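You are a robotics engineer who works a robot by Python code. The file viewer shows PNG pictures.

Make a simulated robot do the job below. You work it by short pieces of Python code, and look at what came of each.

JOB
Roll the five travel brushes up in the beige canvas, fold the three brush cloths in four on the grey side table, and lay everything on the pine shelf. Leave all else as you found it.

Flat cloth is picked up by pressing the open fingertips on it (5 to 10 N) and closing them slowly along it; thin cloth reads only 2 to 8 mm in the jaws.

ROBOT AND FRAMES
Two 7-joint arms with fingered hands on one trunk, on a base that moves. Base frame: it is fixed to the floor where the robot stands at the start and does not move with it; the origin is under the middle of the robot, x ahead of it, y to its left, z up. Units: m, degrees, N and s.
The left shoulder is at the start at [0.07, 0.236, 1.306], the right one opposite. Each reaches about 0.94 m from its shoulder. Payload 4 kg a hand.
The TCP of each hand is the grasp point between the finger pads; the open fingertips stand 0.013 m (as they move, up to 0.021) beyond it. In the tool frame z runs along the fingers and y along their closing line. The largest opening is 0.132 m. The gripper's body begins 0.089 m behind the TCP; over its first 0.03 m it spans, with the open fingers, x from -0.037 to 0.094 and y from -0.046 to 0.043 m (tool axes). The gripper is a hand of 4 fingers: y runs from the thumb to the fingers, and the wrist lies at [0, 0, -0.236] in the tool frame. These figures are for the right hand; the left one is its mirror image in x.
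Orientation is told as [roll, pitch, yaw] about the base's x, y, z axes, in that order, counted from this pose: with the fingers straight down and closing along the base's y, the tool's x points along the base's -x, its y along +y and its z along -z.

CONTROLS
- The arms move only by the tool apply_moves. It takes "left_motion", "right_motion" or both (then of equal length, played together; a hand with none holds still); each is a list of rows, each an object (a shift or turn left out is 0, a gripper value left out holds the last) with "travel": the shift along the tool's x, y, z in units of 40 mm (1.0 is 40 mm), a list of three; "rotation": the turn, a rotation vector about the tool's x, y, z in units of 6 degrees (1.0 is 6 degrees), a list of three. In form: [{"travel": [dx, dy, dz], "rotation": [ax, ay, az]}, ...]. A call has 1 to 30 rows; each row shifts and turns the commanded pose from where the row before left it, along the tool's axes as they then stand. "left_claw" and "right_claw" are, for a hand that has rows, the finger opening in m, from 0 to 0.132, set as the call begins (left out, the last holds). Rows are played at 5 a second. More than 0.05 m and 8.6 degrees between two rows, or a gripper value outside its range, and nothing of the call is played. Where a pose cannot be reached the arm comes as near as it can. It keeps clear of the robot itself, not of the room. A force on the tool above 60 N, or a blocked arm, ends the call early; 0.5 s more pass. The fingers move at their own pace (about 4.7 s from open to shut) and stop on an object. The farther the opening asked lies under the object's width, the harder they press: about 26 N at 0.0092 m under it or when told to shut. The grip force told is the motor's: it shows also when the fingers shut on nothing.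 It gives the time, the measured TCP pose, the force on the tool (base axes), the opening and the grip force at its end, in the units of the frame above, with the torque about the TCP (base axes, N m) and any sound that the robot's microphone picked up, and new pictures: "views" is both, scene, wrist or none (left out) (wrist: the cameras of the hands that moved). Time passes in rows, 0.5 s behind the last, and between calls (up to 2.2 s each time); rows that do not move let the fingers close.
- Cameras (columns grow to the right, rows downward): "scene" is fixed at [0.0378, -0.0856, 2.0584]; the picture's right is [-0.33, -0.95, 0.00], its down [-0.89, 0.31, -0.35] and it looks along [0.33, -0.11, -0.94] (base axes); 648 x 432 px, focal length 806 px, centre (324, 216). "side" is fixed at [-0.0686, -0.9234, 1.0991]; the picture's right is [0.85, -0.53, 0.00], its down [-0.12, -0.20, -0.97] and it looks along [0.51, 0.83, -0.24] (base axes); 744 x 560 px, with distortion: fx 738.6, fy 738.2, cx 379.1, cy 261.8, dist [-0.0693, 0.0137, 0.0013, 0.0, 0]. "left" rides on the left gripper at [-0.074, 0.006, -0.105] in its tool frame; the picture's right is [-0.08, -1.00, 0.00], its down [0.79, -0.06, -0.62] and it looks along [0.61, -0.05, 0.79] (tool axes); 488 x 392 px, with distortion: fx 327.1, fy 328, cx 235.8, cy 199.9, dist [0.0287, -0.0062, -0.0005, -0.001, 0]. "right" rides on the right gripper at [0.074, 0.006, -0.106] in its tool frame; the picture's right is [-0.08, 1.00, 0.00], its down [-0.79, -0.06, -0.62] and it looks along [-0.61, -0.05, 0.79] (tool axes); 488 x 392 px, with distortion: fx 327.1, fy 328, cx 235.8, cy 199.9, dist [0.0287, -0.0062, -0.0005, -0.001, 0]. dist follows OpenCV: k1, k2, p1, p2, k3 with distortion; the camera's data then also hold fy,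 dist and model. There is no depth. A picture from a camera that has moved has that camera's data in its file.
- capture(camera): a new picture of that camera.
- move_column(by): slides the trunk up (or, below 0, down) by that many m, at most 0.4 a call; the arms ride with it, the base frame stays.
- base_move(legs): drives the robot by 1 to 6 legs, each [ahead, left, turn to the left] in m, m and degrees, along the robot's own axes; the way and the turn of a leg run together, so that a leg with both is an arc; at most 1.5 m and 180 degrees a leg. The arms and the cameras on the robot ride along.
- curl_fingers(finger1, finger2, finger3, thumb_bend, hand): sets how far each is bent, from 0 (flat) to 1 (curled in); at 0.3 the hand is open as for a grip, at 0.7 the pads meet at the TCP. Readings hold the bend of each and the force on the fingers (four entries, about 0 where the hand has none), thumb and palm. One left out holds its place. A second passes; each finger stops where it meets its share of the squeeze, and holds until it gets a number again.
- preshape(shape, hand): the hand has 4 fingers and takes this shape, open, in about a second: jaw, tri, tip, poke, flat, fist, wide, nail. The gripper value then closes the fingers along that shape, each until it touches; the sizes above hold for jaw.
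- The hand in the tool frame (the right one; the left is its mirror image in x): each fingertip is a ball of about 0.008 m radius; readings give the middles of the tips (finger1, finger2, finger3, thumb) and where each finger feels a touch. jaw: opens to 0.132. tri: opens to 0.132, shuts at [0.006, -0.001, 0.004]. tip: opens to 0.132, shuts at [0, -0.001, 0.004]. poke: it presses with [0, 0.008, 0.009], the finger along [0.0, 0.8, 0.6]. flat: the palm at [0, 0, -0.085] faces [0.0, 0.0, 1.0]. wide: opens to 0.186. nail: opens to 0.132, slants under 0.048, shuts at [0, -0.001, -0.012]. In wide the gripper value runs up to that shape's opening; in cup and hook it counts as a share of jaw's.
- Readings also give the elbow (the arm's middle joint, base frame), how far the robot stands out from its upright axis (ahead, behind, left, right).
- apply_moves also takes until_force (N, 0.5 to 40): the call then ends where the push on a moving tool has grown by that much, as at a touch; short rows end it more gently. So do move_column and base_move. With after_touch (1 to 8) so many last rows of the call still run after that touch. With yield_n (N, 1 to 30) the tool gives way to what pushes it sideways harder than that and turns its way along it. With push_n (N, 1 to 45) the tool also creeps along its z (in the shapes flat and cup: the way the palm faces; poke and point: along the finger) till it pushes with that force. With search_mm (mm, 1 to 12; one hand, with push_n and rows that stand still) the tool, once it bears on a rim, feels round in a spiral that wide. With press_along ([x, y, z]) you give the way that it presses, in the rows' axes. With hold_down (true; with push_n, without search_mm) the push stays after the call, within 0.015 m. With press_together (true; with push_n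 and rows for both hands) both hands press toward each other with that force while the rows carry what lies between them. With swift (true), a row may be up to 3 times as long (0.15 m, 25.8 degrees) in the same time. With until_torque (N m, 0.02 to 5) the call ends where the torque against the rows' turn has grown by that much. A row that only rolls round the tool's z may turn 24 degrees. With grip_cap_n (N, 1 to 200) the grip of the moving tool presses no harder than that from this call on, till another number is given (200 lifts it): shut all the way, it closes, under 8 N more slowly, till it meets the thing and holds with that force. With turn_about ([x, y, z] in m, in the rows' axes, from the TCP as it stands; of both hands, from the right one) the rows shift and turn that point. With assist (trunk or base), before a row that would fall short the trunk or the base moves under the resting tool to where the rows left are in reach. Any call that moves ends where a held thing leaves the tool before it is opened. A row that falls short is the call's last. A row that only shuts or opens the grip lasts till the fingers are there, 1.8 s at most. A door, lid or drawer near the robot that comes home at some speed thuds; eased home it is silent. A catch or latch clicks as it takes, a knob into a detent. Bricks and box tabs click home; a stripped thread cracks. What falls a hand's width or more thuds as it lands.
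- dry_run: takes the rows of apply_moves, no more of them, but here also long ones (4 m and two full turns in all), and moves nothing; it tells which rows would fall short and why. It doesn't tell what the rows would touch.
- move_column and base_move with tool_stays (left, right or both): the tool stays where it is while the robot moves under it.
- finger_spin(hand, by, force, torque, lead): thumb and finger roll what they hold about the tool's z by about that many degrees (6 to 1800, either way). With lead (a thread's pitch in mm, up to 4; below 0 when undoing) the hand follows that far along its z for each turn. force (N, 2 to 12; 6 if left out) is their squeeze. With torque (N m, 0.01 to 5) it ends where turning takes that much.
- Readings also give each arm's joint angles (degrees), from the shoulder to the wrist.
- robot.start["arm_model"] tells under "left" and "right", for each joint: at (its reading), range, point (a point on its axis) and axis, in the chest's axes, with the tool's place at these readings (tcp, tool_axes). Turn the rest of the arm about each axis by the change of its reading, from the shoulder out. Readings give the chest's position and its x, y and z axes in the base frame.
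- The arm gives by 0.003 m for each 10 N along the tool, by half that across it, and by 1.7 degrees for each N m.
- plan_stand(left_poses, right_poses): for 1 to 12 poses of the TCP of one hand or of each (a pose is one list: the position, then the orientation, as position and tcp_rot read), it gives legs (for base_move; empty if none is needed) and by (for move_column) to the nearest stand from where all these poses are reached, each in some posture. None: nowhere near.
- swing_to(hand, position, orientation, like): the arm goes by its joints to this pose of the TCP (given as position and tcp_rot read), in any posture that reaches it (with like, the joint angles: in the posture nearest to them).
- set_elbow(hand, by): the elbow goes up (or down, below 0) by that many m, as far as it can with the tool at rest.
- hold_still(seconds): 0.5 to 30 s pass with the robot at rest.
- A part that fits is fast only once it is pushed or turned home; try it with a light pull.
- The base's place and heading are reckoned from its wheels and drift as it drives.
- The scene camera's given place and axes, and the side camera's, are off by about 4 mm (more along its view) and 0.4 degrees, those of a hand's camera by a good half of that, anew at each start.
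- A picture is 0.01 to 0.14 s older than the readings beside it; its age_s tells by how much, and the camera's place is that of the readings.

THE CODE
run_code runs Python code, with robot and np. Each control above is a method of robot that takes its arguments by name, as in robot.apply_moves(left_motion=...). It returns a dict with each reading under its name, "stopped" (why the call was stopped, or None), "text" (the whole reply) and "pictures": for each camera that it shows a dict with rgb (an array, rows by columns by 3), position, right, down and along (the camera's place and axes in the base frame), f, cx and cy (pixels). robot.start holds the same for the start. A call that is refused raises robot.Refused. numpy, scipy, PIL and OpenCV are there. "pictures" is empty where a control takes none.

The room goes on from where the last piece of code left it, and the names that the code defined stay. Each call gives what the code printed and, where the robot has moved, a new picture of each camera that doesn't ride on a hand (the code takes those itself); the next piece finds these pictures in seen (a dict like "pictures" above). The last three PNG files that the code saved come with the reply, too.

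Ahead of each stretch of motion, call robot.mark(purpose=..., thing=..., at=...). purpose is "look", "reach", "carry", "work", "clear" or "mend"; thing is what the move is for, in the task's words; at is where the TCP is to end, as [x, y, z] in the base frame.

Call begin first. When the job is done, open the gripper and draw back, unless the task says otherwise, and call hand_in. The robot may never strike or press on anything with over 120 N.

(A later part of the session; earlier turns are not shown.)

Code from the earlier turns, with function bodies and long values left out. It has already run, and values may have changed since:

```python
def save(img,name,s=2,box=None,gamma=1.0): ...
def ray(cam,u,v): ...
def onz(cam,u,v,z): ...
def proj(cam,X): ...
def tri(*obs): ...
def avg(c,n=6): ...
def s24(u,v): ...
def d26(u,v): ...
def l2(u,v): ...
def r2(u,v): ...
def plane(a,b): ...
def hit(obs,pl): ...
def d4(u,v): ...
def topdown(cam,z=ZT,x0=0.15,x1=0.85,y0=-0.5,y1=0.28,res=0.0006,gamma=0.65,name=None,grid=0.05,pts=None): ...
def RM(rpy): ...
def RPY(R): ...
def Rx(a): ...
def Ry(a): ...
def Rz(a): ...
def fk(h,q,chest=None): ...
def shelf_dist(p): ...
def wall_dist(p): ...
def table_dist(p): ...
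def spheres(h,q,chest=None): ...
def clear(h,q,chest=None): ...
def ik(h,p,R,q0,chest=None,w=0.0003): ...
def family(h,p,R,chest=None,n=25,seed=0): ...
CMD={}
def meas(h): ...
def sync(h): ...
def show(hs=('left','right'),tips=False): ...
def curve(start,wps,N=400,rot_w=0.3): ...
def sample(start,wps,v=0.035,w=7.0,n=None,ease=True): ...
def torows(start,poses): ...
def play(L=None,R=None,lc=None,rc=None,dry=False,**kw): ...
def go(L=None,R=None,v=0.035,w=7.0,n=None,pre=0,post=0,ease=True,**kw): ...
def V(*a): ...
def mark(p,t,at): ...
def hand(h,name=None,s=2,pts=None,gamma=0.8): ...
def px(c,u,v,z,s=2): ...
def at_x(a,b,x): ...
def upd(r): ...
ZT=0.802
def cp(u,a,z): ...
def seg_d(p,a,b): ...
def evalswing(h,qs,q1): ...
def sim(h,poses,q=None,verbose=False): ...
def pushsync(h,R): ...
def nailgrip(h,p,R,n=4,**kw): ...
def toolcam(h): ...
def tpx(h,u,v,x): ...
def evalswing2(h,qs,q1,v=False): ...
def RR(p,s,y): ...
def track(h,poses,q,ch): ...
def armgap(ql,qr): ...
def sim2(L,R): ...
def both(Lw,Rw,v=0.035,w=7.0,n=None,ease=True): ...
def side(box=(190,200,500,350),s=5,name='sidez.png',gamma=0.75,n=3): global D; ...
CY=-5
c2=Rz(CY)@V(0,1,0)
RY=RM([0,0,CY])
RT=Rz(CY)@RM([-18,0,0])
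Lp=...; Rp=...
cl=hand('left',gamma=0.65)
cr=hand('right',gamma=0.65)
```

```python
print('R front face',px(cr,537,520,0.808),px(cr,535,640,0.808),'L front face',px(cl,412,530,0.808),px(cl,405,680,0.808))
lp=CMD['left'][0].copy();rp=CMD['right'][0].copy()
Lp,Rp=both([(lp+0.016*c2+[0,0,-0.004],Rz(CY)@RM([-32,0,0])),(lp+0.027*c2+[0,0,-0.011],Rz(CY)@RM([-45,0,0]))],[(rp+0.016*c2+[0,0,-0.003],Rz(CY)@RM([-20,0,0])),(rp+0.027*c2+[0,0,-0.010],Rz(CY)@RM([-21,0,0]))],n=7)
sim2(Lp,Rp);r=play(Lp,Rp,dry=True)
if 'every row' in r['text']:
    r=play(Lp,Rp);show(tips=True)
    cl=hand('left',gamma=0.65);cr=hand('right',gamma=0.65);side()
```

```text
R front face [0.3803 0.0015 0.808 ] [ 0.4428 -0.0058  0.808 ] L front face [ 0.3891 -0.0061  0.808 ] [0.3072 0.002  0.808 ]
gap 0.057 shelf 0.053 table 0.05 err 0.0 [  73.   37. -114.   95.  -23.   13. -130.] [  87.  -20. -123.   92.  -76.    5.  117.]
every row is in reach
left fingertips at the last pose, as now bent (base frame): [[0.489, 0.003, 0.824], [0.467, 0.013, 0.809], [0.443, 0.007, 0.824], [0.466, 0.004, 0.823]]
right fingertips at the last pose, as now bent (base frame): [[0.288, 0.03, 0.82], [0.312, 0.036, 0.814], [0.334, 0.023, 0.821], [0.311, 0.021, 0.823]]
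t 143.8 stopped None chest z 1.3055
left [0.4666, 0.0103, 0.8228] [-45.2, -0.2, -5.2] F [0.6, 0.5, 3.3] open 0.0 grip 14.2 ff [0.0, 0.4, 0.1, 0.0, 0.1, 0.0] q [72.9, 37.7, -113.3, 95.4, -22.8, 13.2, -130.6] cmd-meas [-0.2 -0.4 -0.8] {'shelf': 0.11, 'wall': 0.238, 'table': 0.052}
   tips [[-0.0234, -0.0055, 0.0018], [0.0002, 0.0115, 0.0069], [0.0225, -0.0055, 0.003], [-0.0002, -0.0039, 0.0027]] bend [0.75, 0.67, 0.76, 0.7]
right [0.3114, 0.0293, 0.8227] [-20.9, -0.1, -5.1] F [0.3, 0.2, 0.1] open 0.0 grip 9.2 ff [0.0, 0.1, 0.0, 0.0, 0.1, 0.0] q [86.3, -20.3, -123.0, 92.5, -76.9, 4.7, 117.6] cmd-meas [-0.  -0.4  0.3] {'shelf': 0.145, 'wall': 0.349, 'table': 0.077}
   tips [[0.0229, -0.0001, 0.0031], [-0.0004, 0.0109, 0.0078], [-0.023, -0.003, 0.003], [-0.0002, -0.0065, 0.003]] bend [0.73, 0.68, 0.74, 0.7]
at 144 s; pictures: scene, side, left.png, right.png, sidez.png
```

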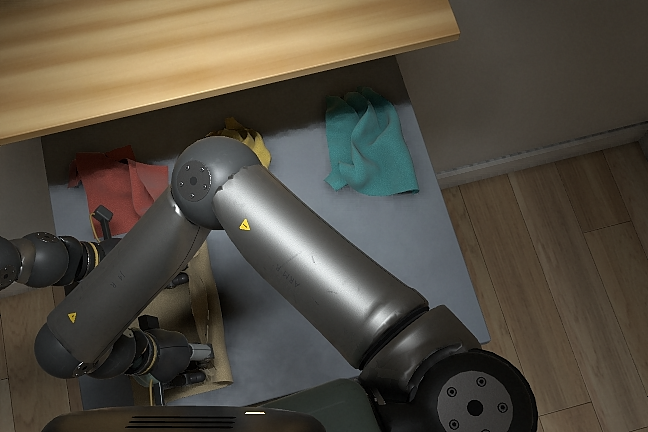

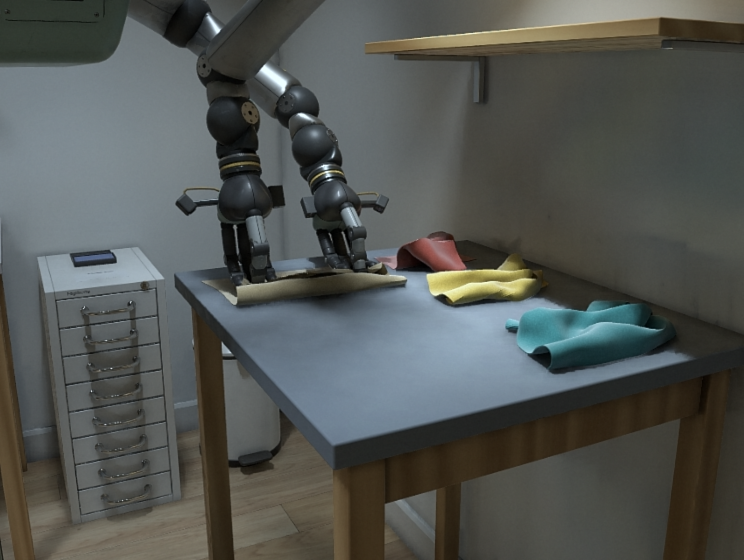

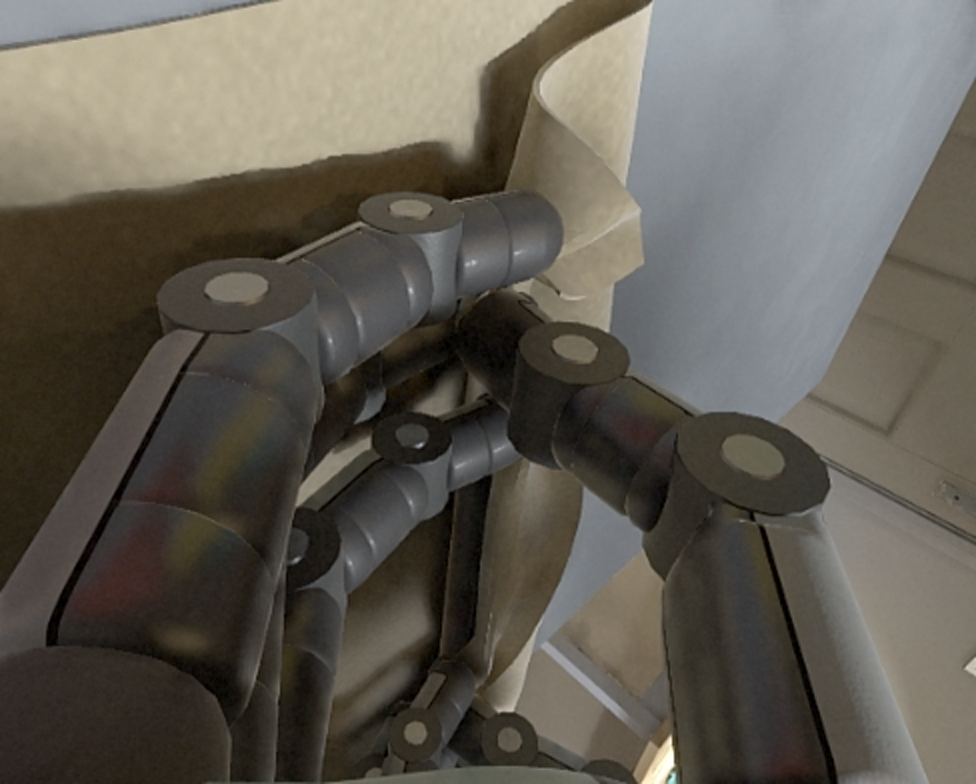

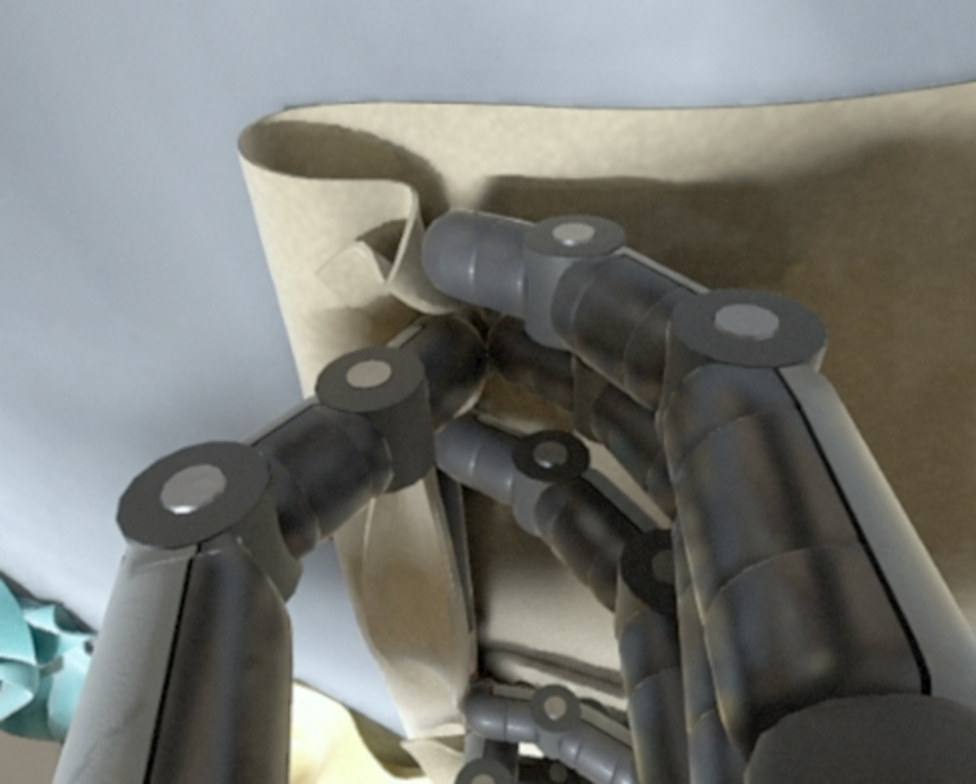

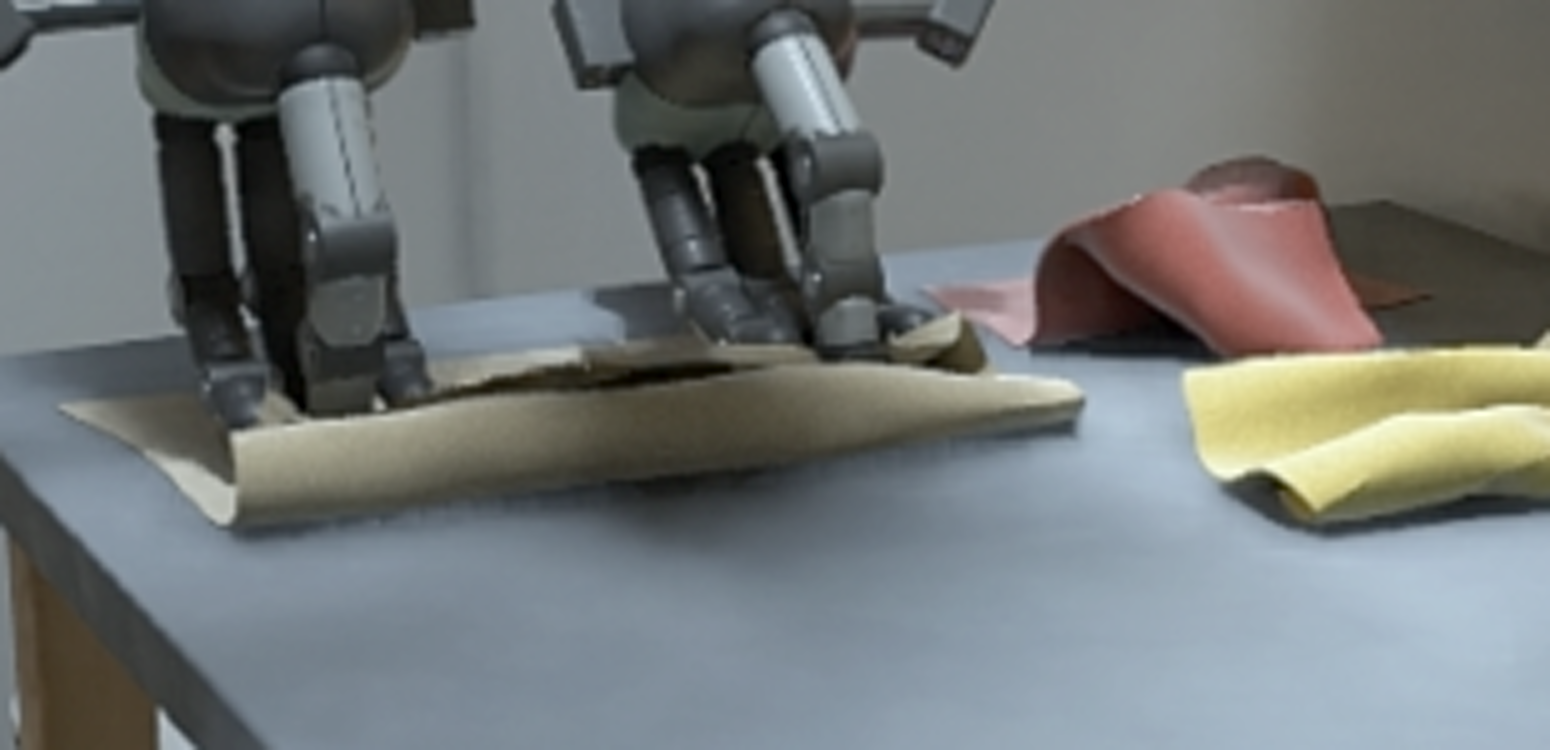

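```python
lp=CMD['left'][0].copy();RL=CMD['left'][1]
mark('clear','beige canvas',lp+0.05*c2+[0,0,0.05])
r=go(L=[(lp+0.006*c2+[0,0,0.005],RL),(lp+0.022*c2+[0,0,0.008],RL)],n=6,lc=0.022);show(['left'],tips=True)
r=go(L=[(lp+0.05*c2+[0,0,0.05],Rz(CY)@RM([-35,0,0]))],n=4);show(['left'])
cl=hand('left',gamma=0.65);cr=hand('right',gamma=0.65);side()
```

```text
t 145.4 stopped None chest z 1.3054
left [0.4683, 0.032, 0.83] [-45.1, -0.2, -5.2] F [0.8, 0.9, 0.8] open 0.0219 grip 0.0 ff [0.0, 0.0, 0.1, 0.0, 0.0, 0.1] q [74.1, 40.6, -113.6, 96.6, -23.6, 14.8, -131.6] cmd-meas [-0.  -0.2  0. ] {'shelf': 0.113, 'wall': 0.238, 'table': 0.059}
   tips [[-0.0234, 0.0192, 0.0058], [0.0001, 0.0188, 0.0056], [0.023, 0.0193, 0.0048], [-0.0003, -0.021, 0.0045]] bend [0.63, 0.63, 0.63, 0.63]
t 146.7 stopped None chest z 1.3054
left [0.4705, 0.0601, 0.8723] [-35.2, -0.2, -5.0] F [0.3, 0.6, 0.2] open 0.0219 grip 0.1 ff [0.0, 0.0, 0.0, 0.1, 0.0, 0.0] q [83.6, 42.6, -113.6, 104.8, -35.1, 8.7, -125.3] cmd-meas [ 0.2 -0.4 -0.3] {'shelf': 0.078, 'wall': 0.238, 'table': 0.114}
at 147 s; pictures: scene, side, left.png, right.png, sidez.png
```

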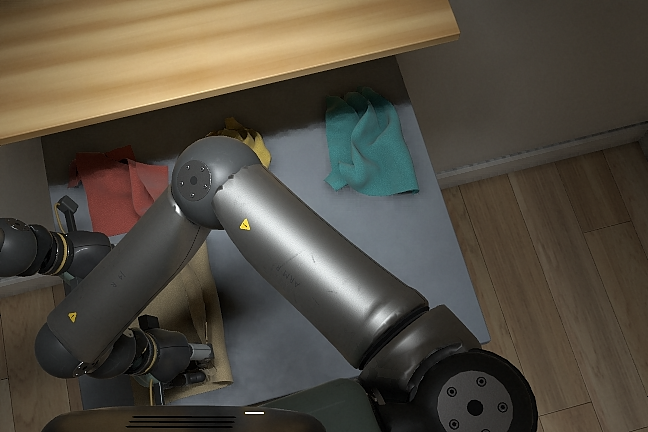

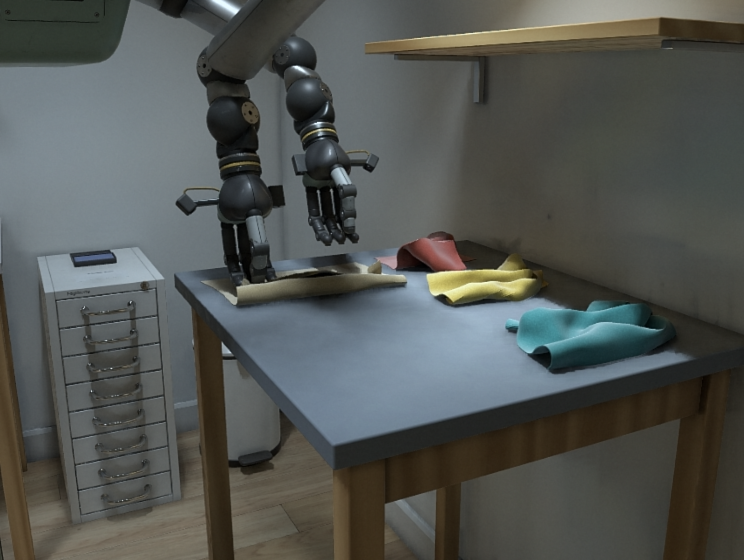

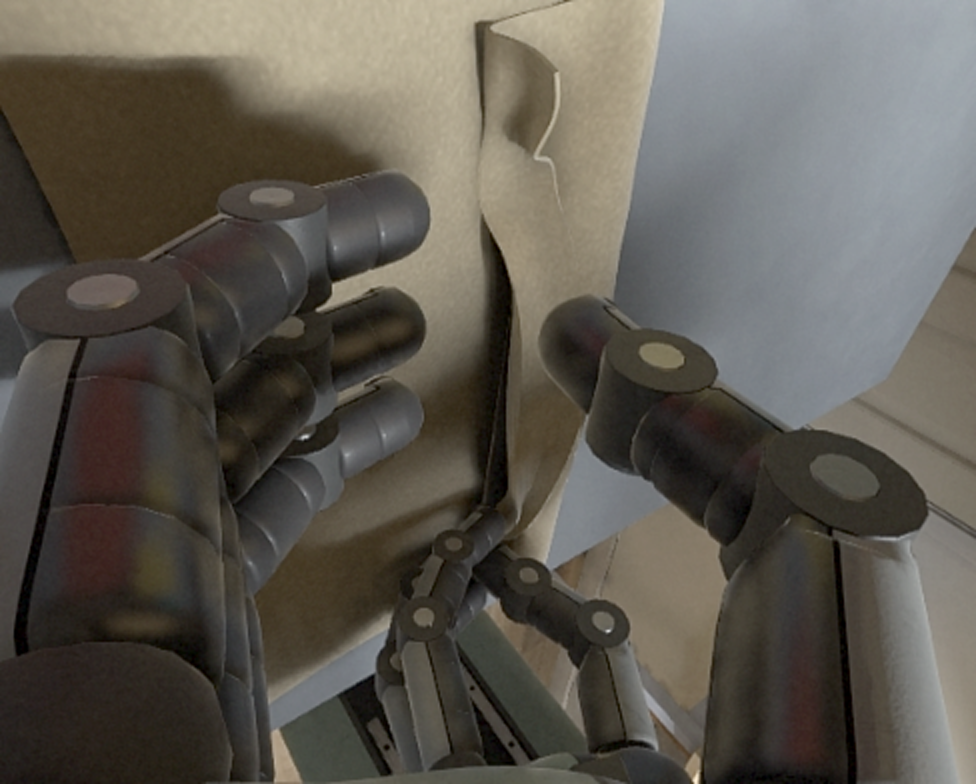

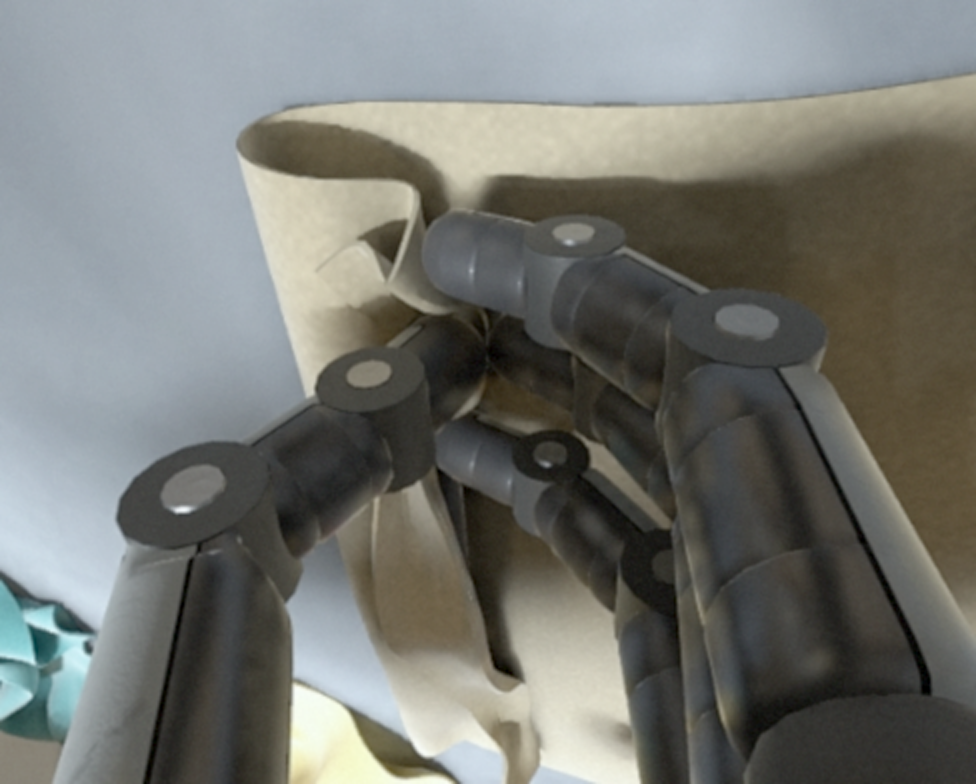

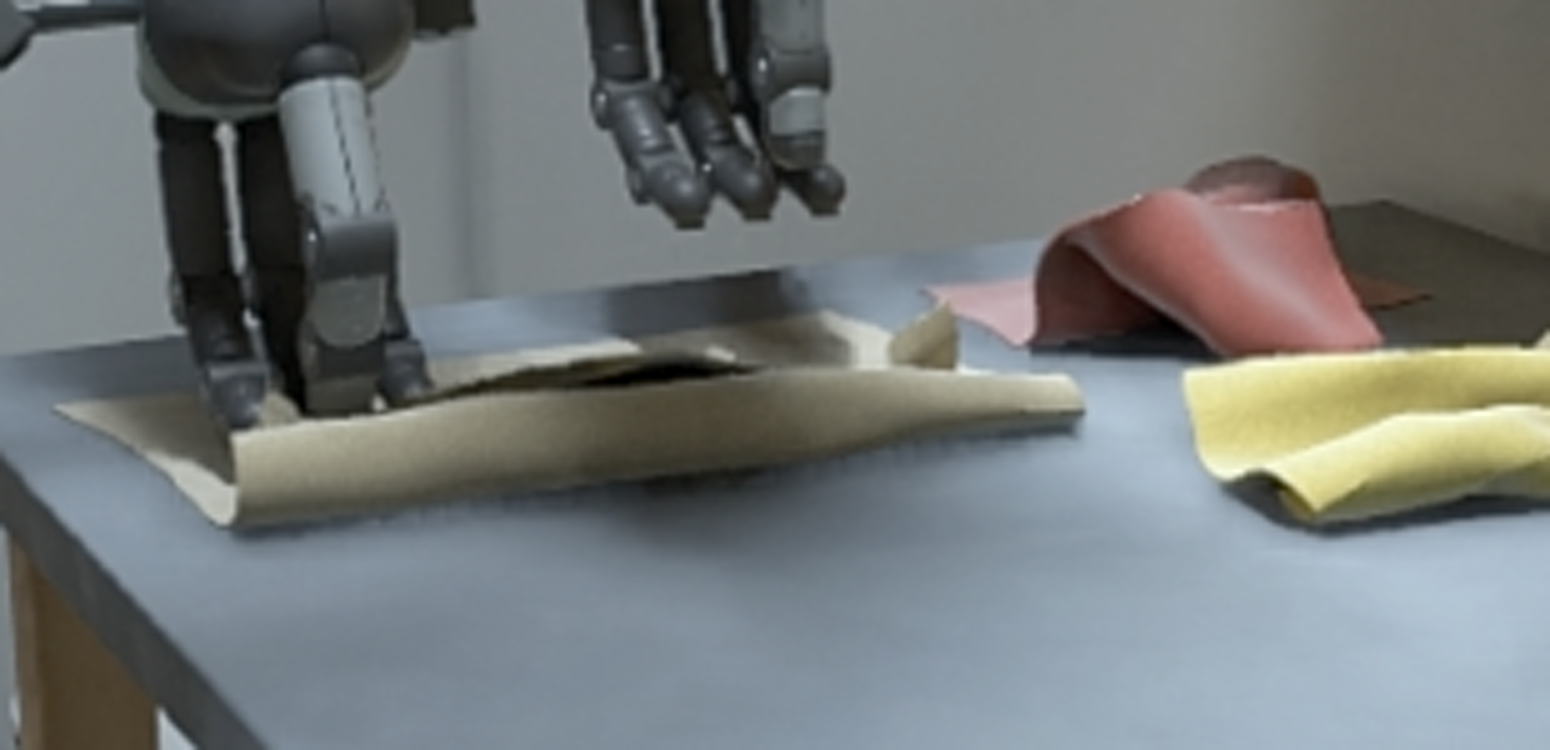

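```python
rp=CMD['right'][0].copy()
mark('clear','beige canvas',[0.36,-0.12,0.88])
W=[(rp+0.012*c2+[0,0,0.001],Rz(CY)@RM([-12,0,0])),(rp+0.034*c2+[0,0,0.0],Rz(CY)@RM([-2,0,0]))]
r=go(R=W,n=7,rc=0.022);show(['right'],tips=True)
W=[(CMD['right'][0]+[0,0,0.035],Rz(CY)@RM([2,0,0])),(V(0.345,-0.02,0.885),Rz(CY)@RM([15,0,0])),(V(0.375,-0.10,0.875),Rz(CY)@RM([32,0,0]))]
sim2(*both([CMD['left']],W));r=go(R=W,v=0.03);show(['right'])
cl=hand('left',gamma=0.65);side()
S=avg('scene',4);topdown(S,z=0.812,name='top.png',x0=0.22,x1=0.56,y0=-0.12,y1=0.2,res=0.0003,grid=0.02);
```

```text
t 148.3 stopped None chest z 1.3054
right [0.3144, 0.0631, 0.8226] [-2.3, -0.1, -5.1] F [0.0, 0.2, -0.4] open 0.0216 grip 0.0 ff [0.0, 0.0, 0.0, 0.1, 0.0, 0.0] q [86.6, -8.9, -119.4, 104.5, -64.8, -9.5, 117.2] cmd-meas [-0.1 -0.3  0.4] {'shelf': 0.123, 'wall': 0.321, 'table': 0.084}
   tips [[0.0229, 0.0194, 0.0048], [0.0001, 0.0188, 0.0045], [-0.0228, 0.019, 0.0049], [-0.0002, -0.0204, 0.004]] bend [0.63, 0.63, 0.64, 0.64]
gap 0.077 shelf 0.073 table 0.098 err 0.0 [  83.   42. -114.  104.  -35.    9. -125.] [  88.   55. -125.  126.  -29.   -8.   63.]
t 151.1 stopped None chest z 1.3019
right [0.3744, -0.1001, 0.8751] [32.0, -0.2, -5.0] F [0.0, 0.2, -0.3] open 0.0216 grip 0.0 ff [0.1, 0.0, 0.0, 0.1, 0.0, 0.0] q [86.4, 55.7, -121.7, 127.3, -31.4, -9.6, 63.0] cmd-meas [ 0.6  0.1 -0.1] {'shelf': 0.134, 'wall': 0.366, 'table': 0.12}
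at 151 s; pictures: scene, side, left.png, sidez.png, top.png
```

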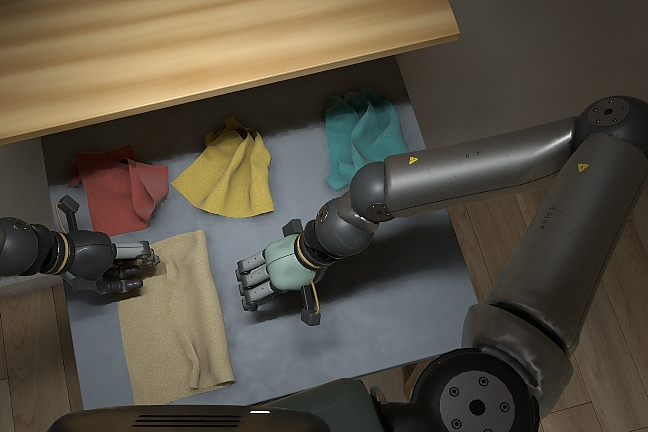

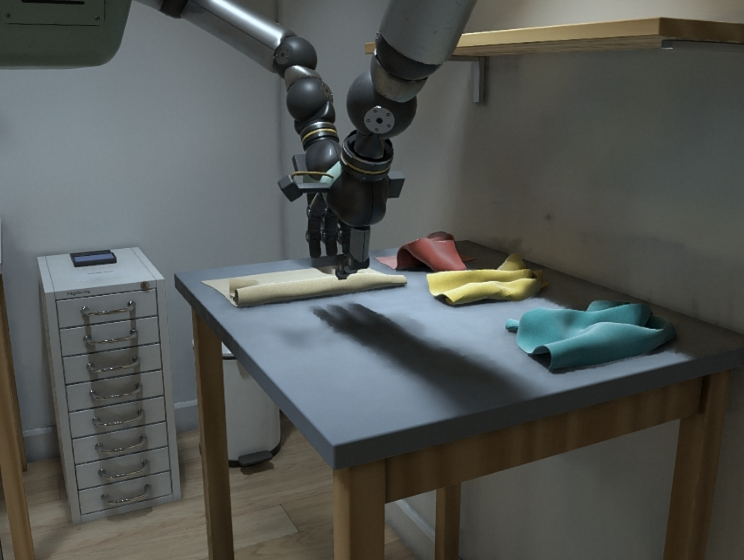

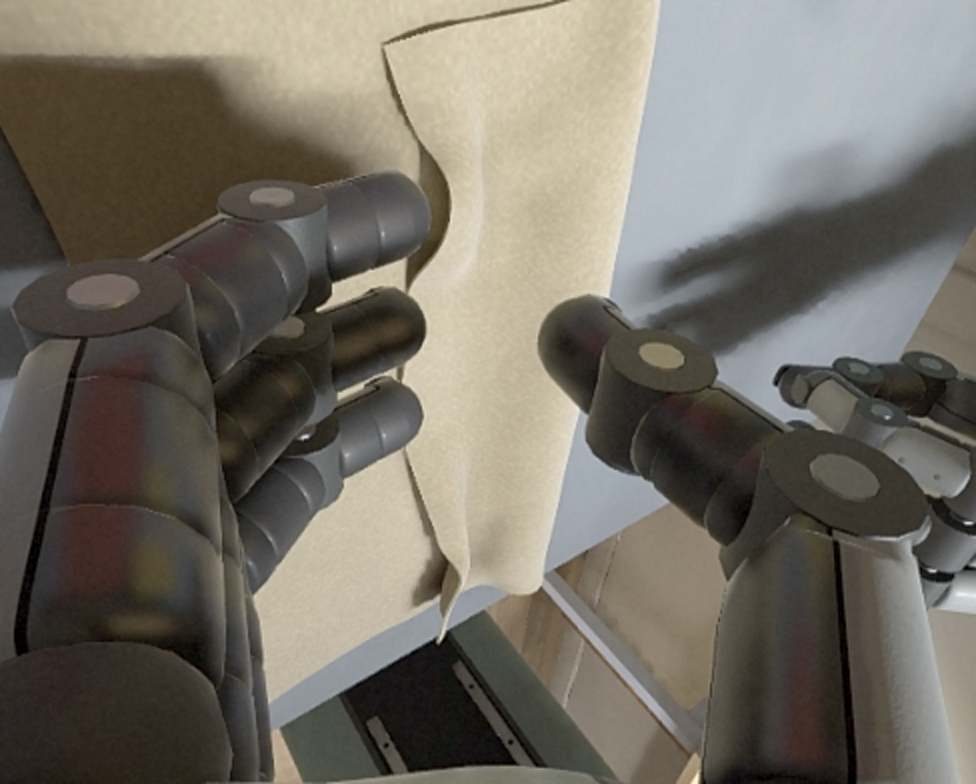

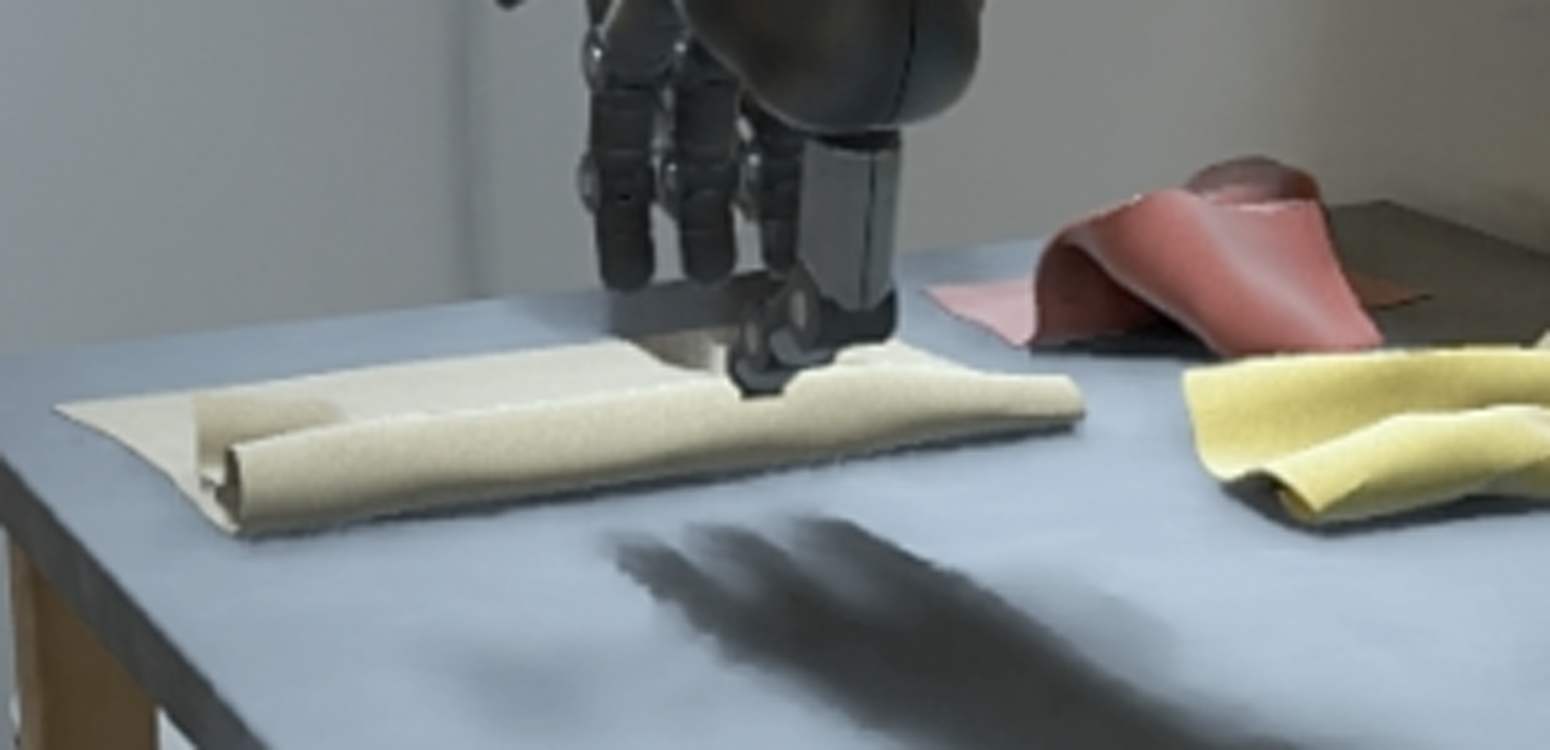

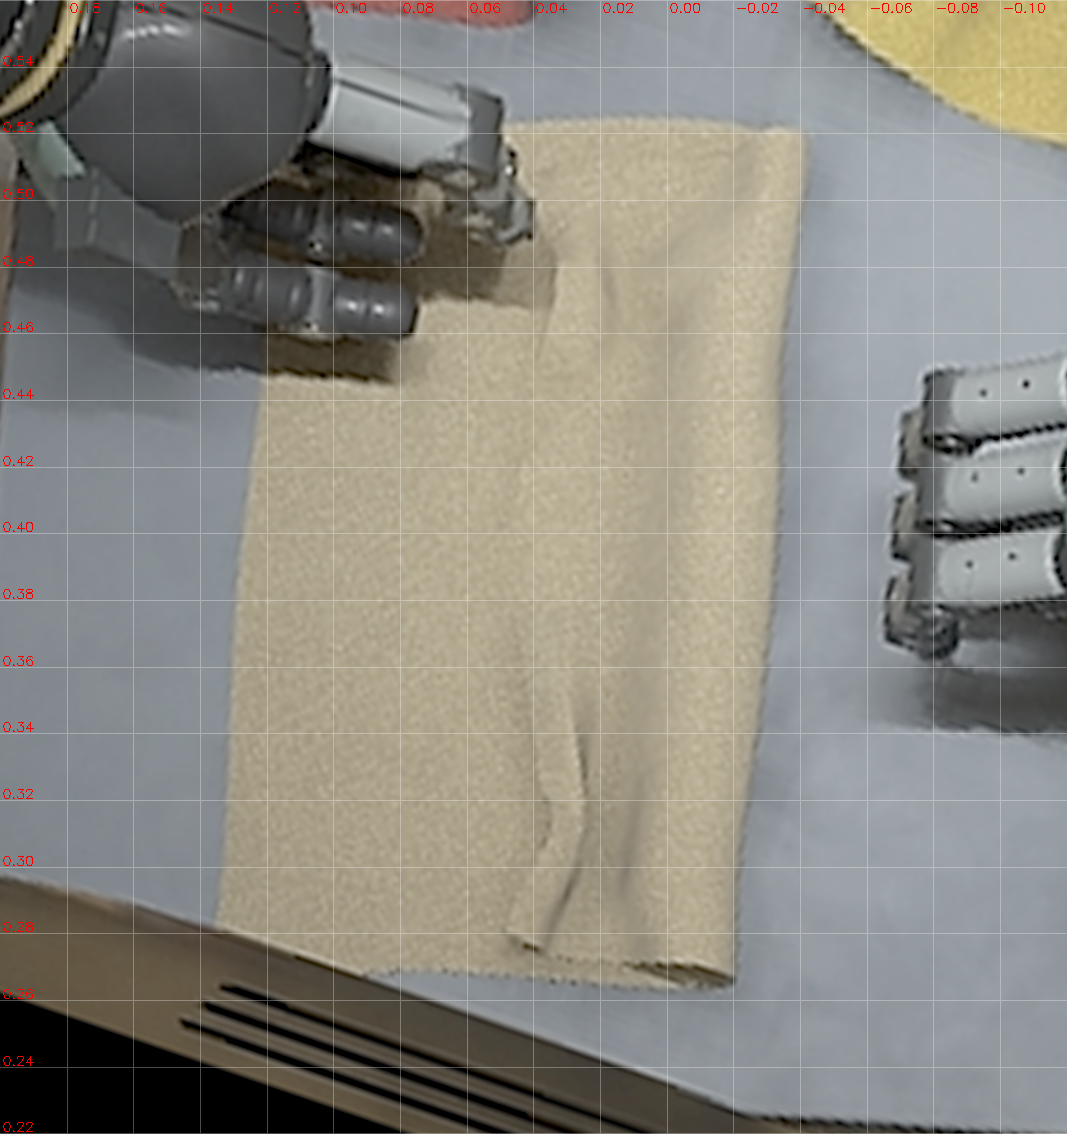

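```python
print('left cam rear face',px(cl,612,280,0.812),px(cl,575,440,0.812),px(cl,548,560,0.812),'flap edge',px(cl,406,290,0.804),px(cl,408,460,0.804))
def RT_(a): return Rz(CY)@RM([a,0,0])
def mid2tcp(m,R): return m-R@V(0,-0.001,0.004)
mid=V(0.385,-0.019,ZT+0.0178);g=mid2tcp(mid,RT_(12))
Lw=[(V(0.41,0.01,0.872),RT_(-5)),(g+[0,-0.003,0.03],RT_(10)),(g,RT_(12))]
Rw=[(V(0.36,-0.22,0.90),RT_(20)),(V(0.35,-0.27,0.91),RT_(12))]
Lp,Rp=both(Lw,Rw,v=0.025,w=6);sim2(Lp,Rp);r=play(Lp,Rp,dry=True)
```

```text
left cam rear face [ 0.4255 -0.0467  0.812 ] [ 0.3476 -0.0398  0.812 ] [ 0.2649 -0.0329  0.812 ] flap edge [0.4455 0.035  0.804 ] [0.3748 0.0391 0.804 ]
gap 0.131 shelf 0.071 table 0.082 err 0.0 [  87.   -8. -119.   93.  -73.   -3.  -83.] [ 103.   72. -125.  133.  -60.   -6.   61.]
every row is in reach
left fingertips at the last pose, as now bent (base frame): [[0.41, -0.001, 0.822], [0.387, 0.001, 0.823], [0.364, 0.003, 0.823], [0.383, -0.039, 0.815]]
right fingertips at the last pose, as now bent (base frame): [[0.328, -0.248, 0.909], [0.351, -0.25, 0.909], [0.374, -0.252, 0.909], [0.348, -0.289, 0.902]]
at 151 s; pictures: scene, side
```

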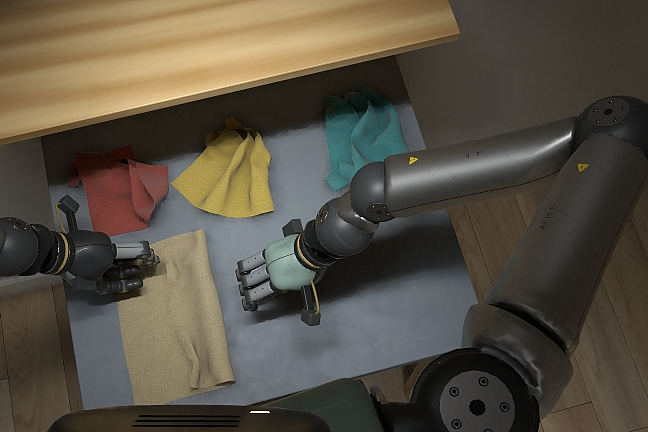

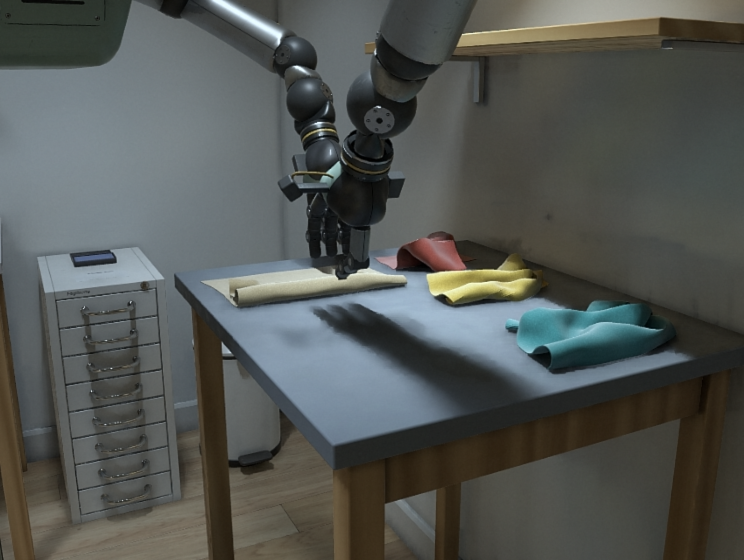

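```python
mid=V(0.385,-0.021,ZT+0.0178);g=mid2tcp(mid,RT_(12))
Lw=[(V(0.41,0.01,0.872),RT_(-5)),(g+[0,-0.003,0.03],RT_(10)),(g,RT_(12))]
Lp,Rp=both(Lw,Rw,v=0.025,w=6)
mark('reach','brushes in the beige canvas',g)
r=play(Lp,Rp,lc=0.046);show(tips=True)
cl=hand('left',gamma=0.75);side()
```

```text
t 154.4 stopped None chest z 1.3026
left [0.3849, -0.0204, 0.8238] [11.9, 0.0, -4.9] F [-0.7, 0.9, -0.6] open 0.0453 grip 0.0 ff [0.1, 0.0, 0.0, 0.0, 0.0, 0.1] q [88.5, -8.7, -121.0, 94.2, -71.1, -2.2, -82.0] cmd-meas [ 0.1 -0.5  0.1] {'shelf': 0.13, 'wall': 0.319, 'table': 0.083}
   tips [[-0.0231, 0.0313, 0.0058], [-0.0004, 0.0301, 0.005], [0.023, 0.0309, 0.005], [0.0002, -0.0329, 0.0042]] bend [0.56, 0.56, 0.56, 0.56]
right [0.3497, -0.2694, 0.9103] [12.1, -0.1, -5.1] F [-0.3, 0.4, -0.3] open 0.0216 grip 0.0 ff [0.1, 0.0, 0.1, 0.1, 0.0, 0.1] q [99.2, 73.1, -120.2, 134.2, -61.5, -7.4, 61.7] cmd-meas [ 0.3 -0.6 -0.3] {'shelf': 0.154, 'wall': 0.38, 'table': 0.17}
   tips [[0.0229, 0.0194, 0.0048], [0.0001, 0.0188, 0.0045], [-0.0228, 0.019, 0.0049], [-0.0002, -0.0204, 0.004]] bend [0.63, 0.63, 0.64, 0.64]
at 154 s; pictures: scene, side, left.png, sidez.png
```

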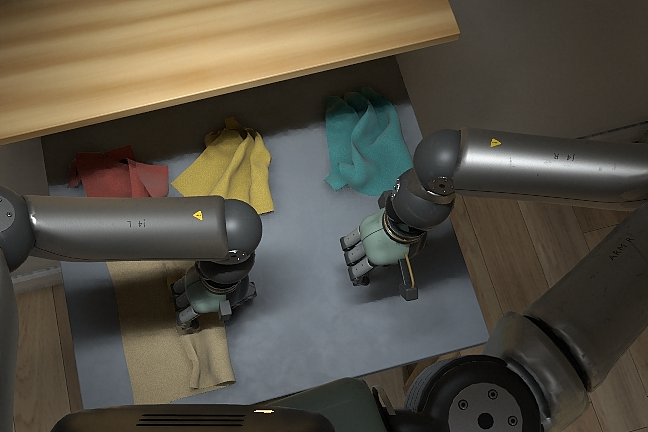

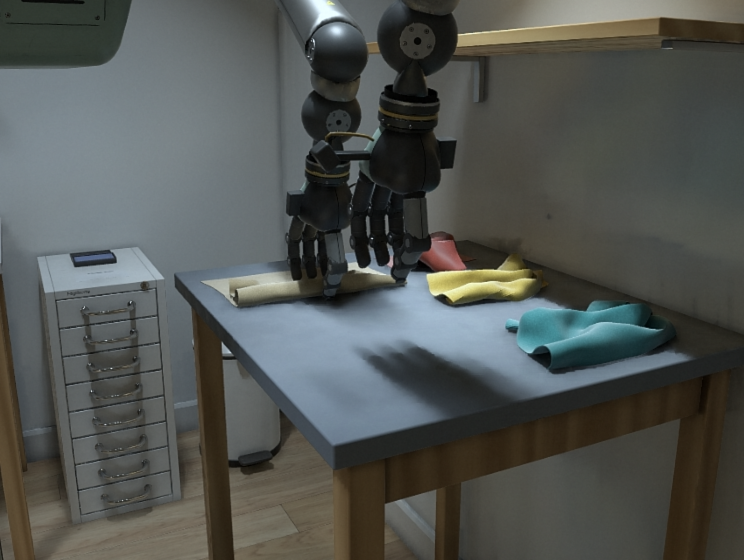

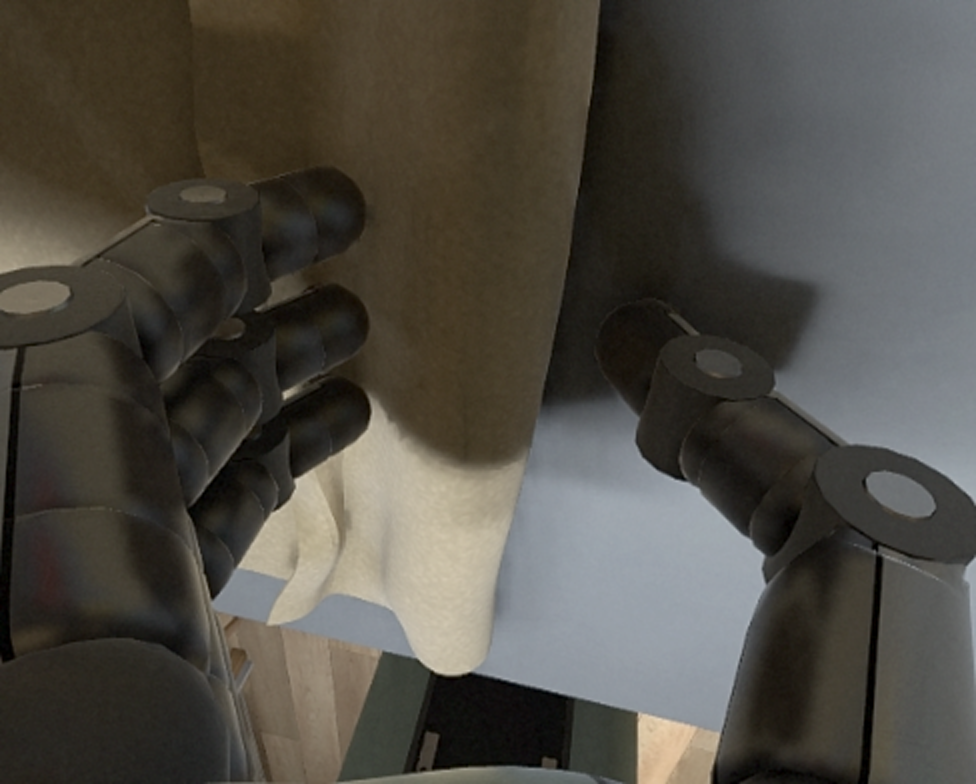

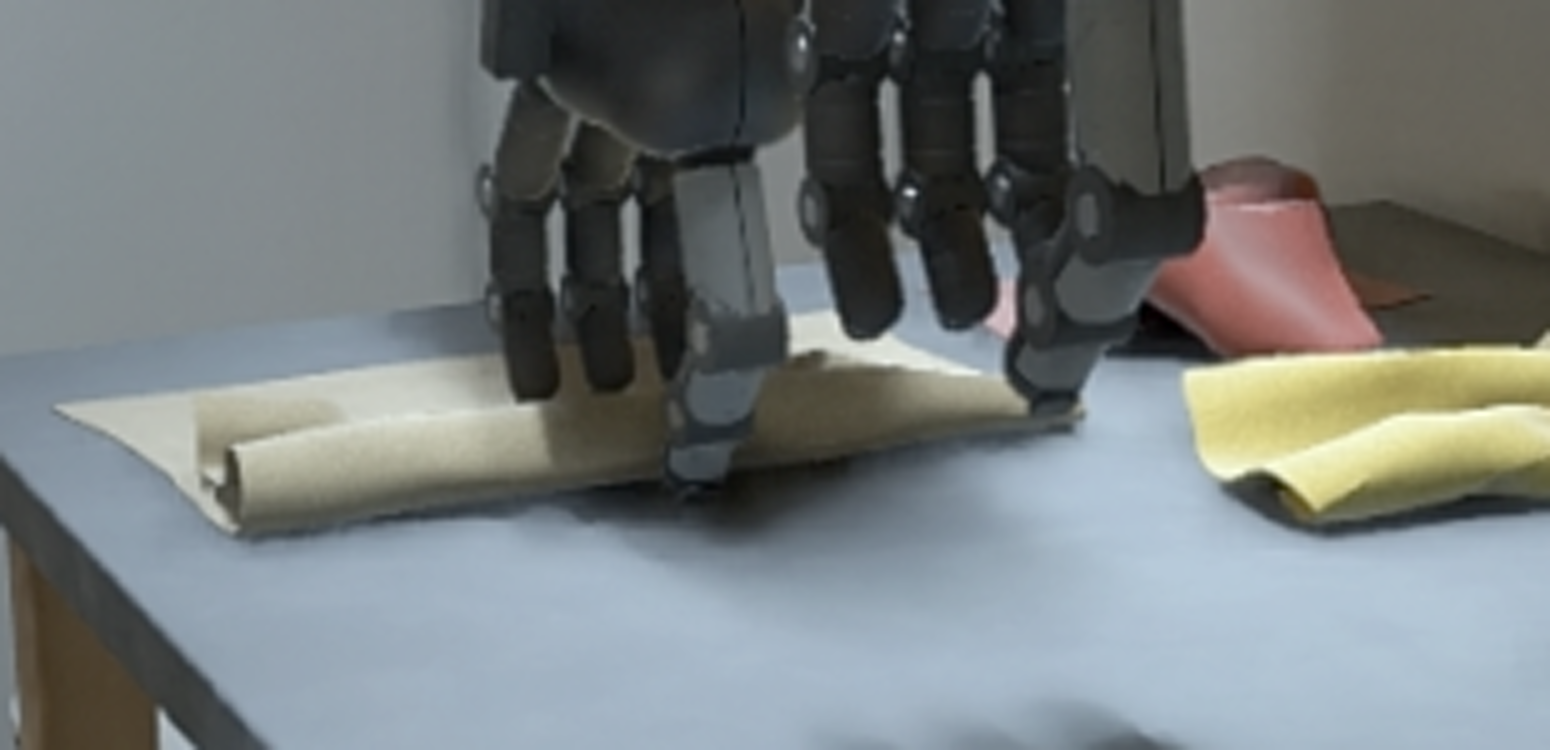

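```python
mid=V(0.385,-0.0175,ZT+0.0148);g=mid2tcp(mid,RT_(7))
r=go(L=[(g,RT_(7))],n=2,post=6,lc=0.008,grip_cap_n=4);show(['left'],tips=True)
cl=hand('left',gamma=0.75);side()
```

```text
t 156.1 stopped None chest z 1.3026
left [0.3854, -0.0175, 0.8228] [7.2, -0.2, -5.0] F [-0.3, 1.0, 5.7] open 0.0174 grip 4.4 ff [0.1, 0.0, 0.0, 0.0, 0.0, 0.0] q [88.6, -3.8, -120.5, 98.4, -67.1, -5.2, -83.2] cmd-meas [-0.4  0.5 -1.9] {'shelf': 0.127, 'wall': 0.319, 'table': 0.083}
   tips [[-0.0233, 0.0151, 0.0056], [0.0005, 0.0155, 0.0046], [0.0228, 0.0173, 0.0041], [0.0002, -0.018, 0.0032]] bend [0.66, 0.65, 0.64, 0.64]
at 156 s; pictures: scene, side, left.png, sidez.png
```

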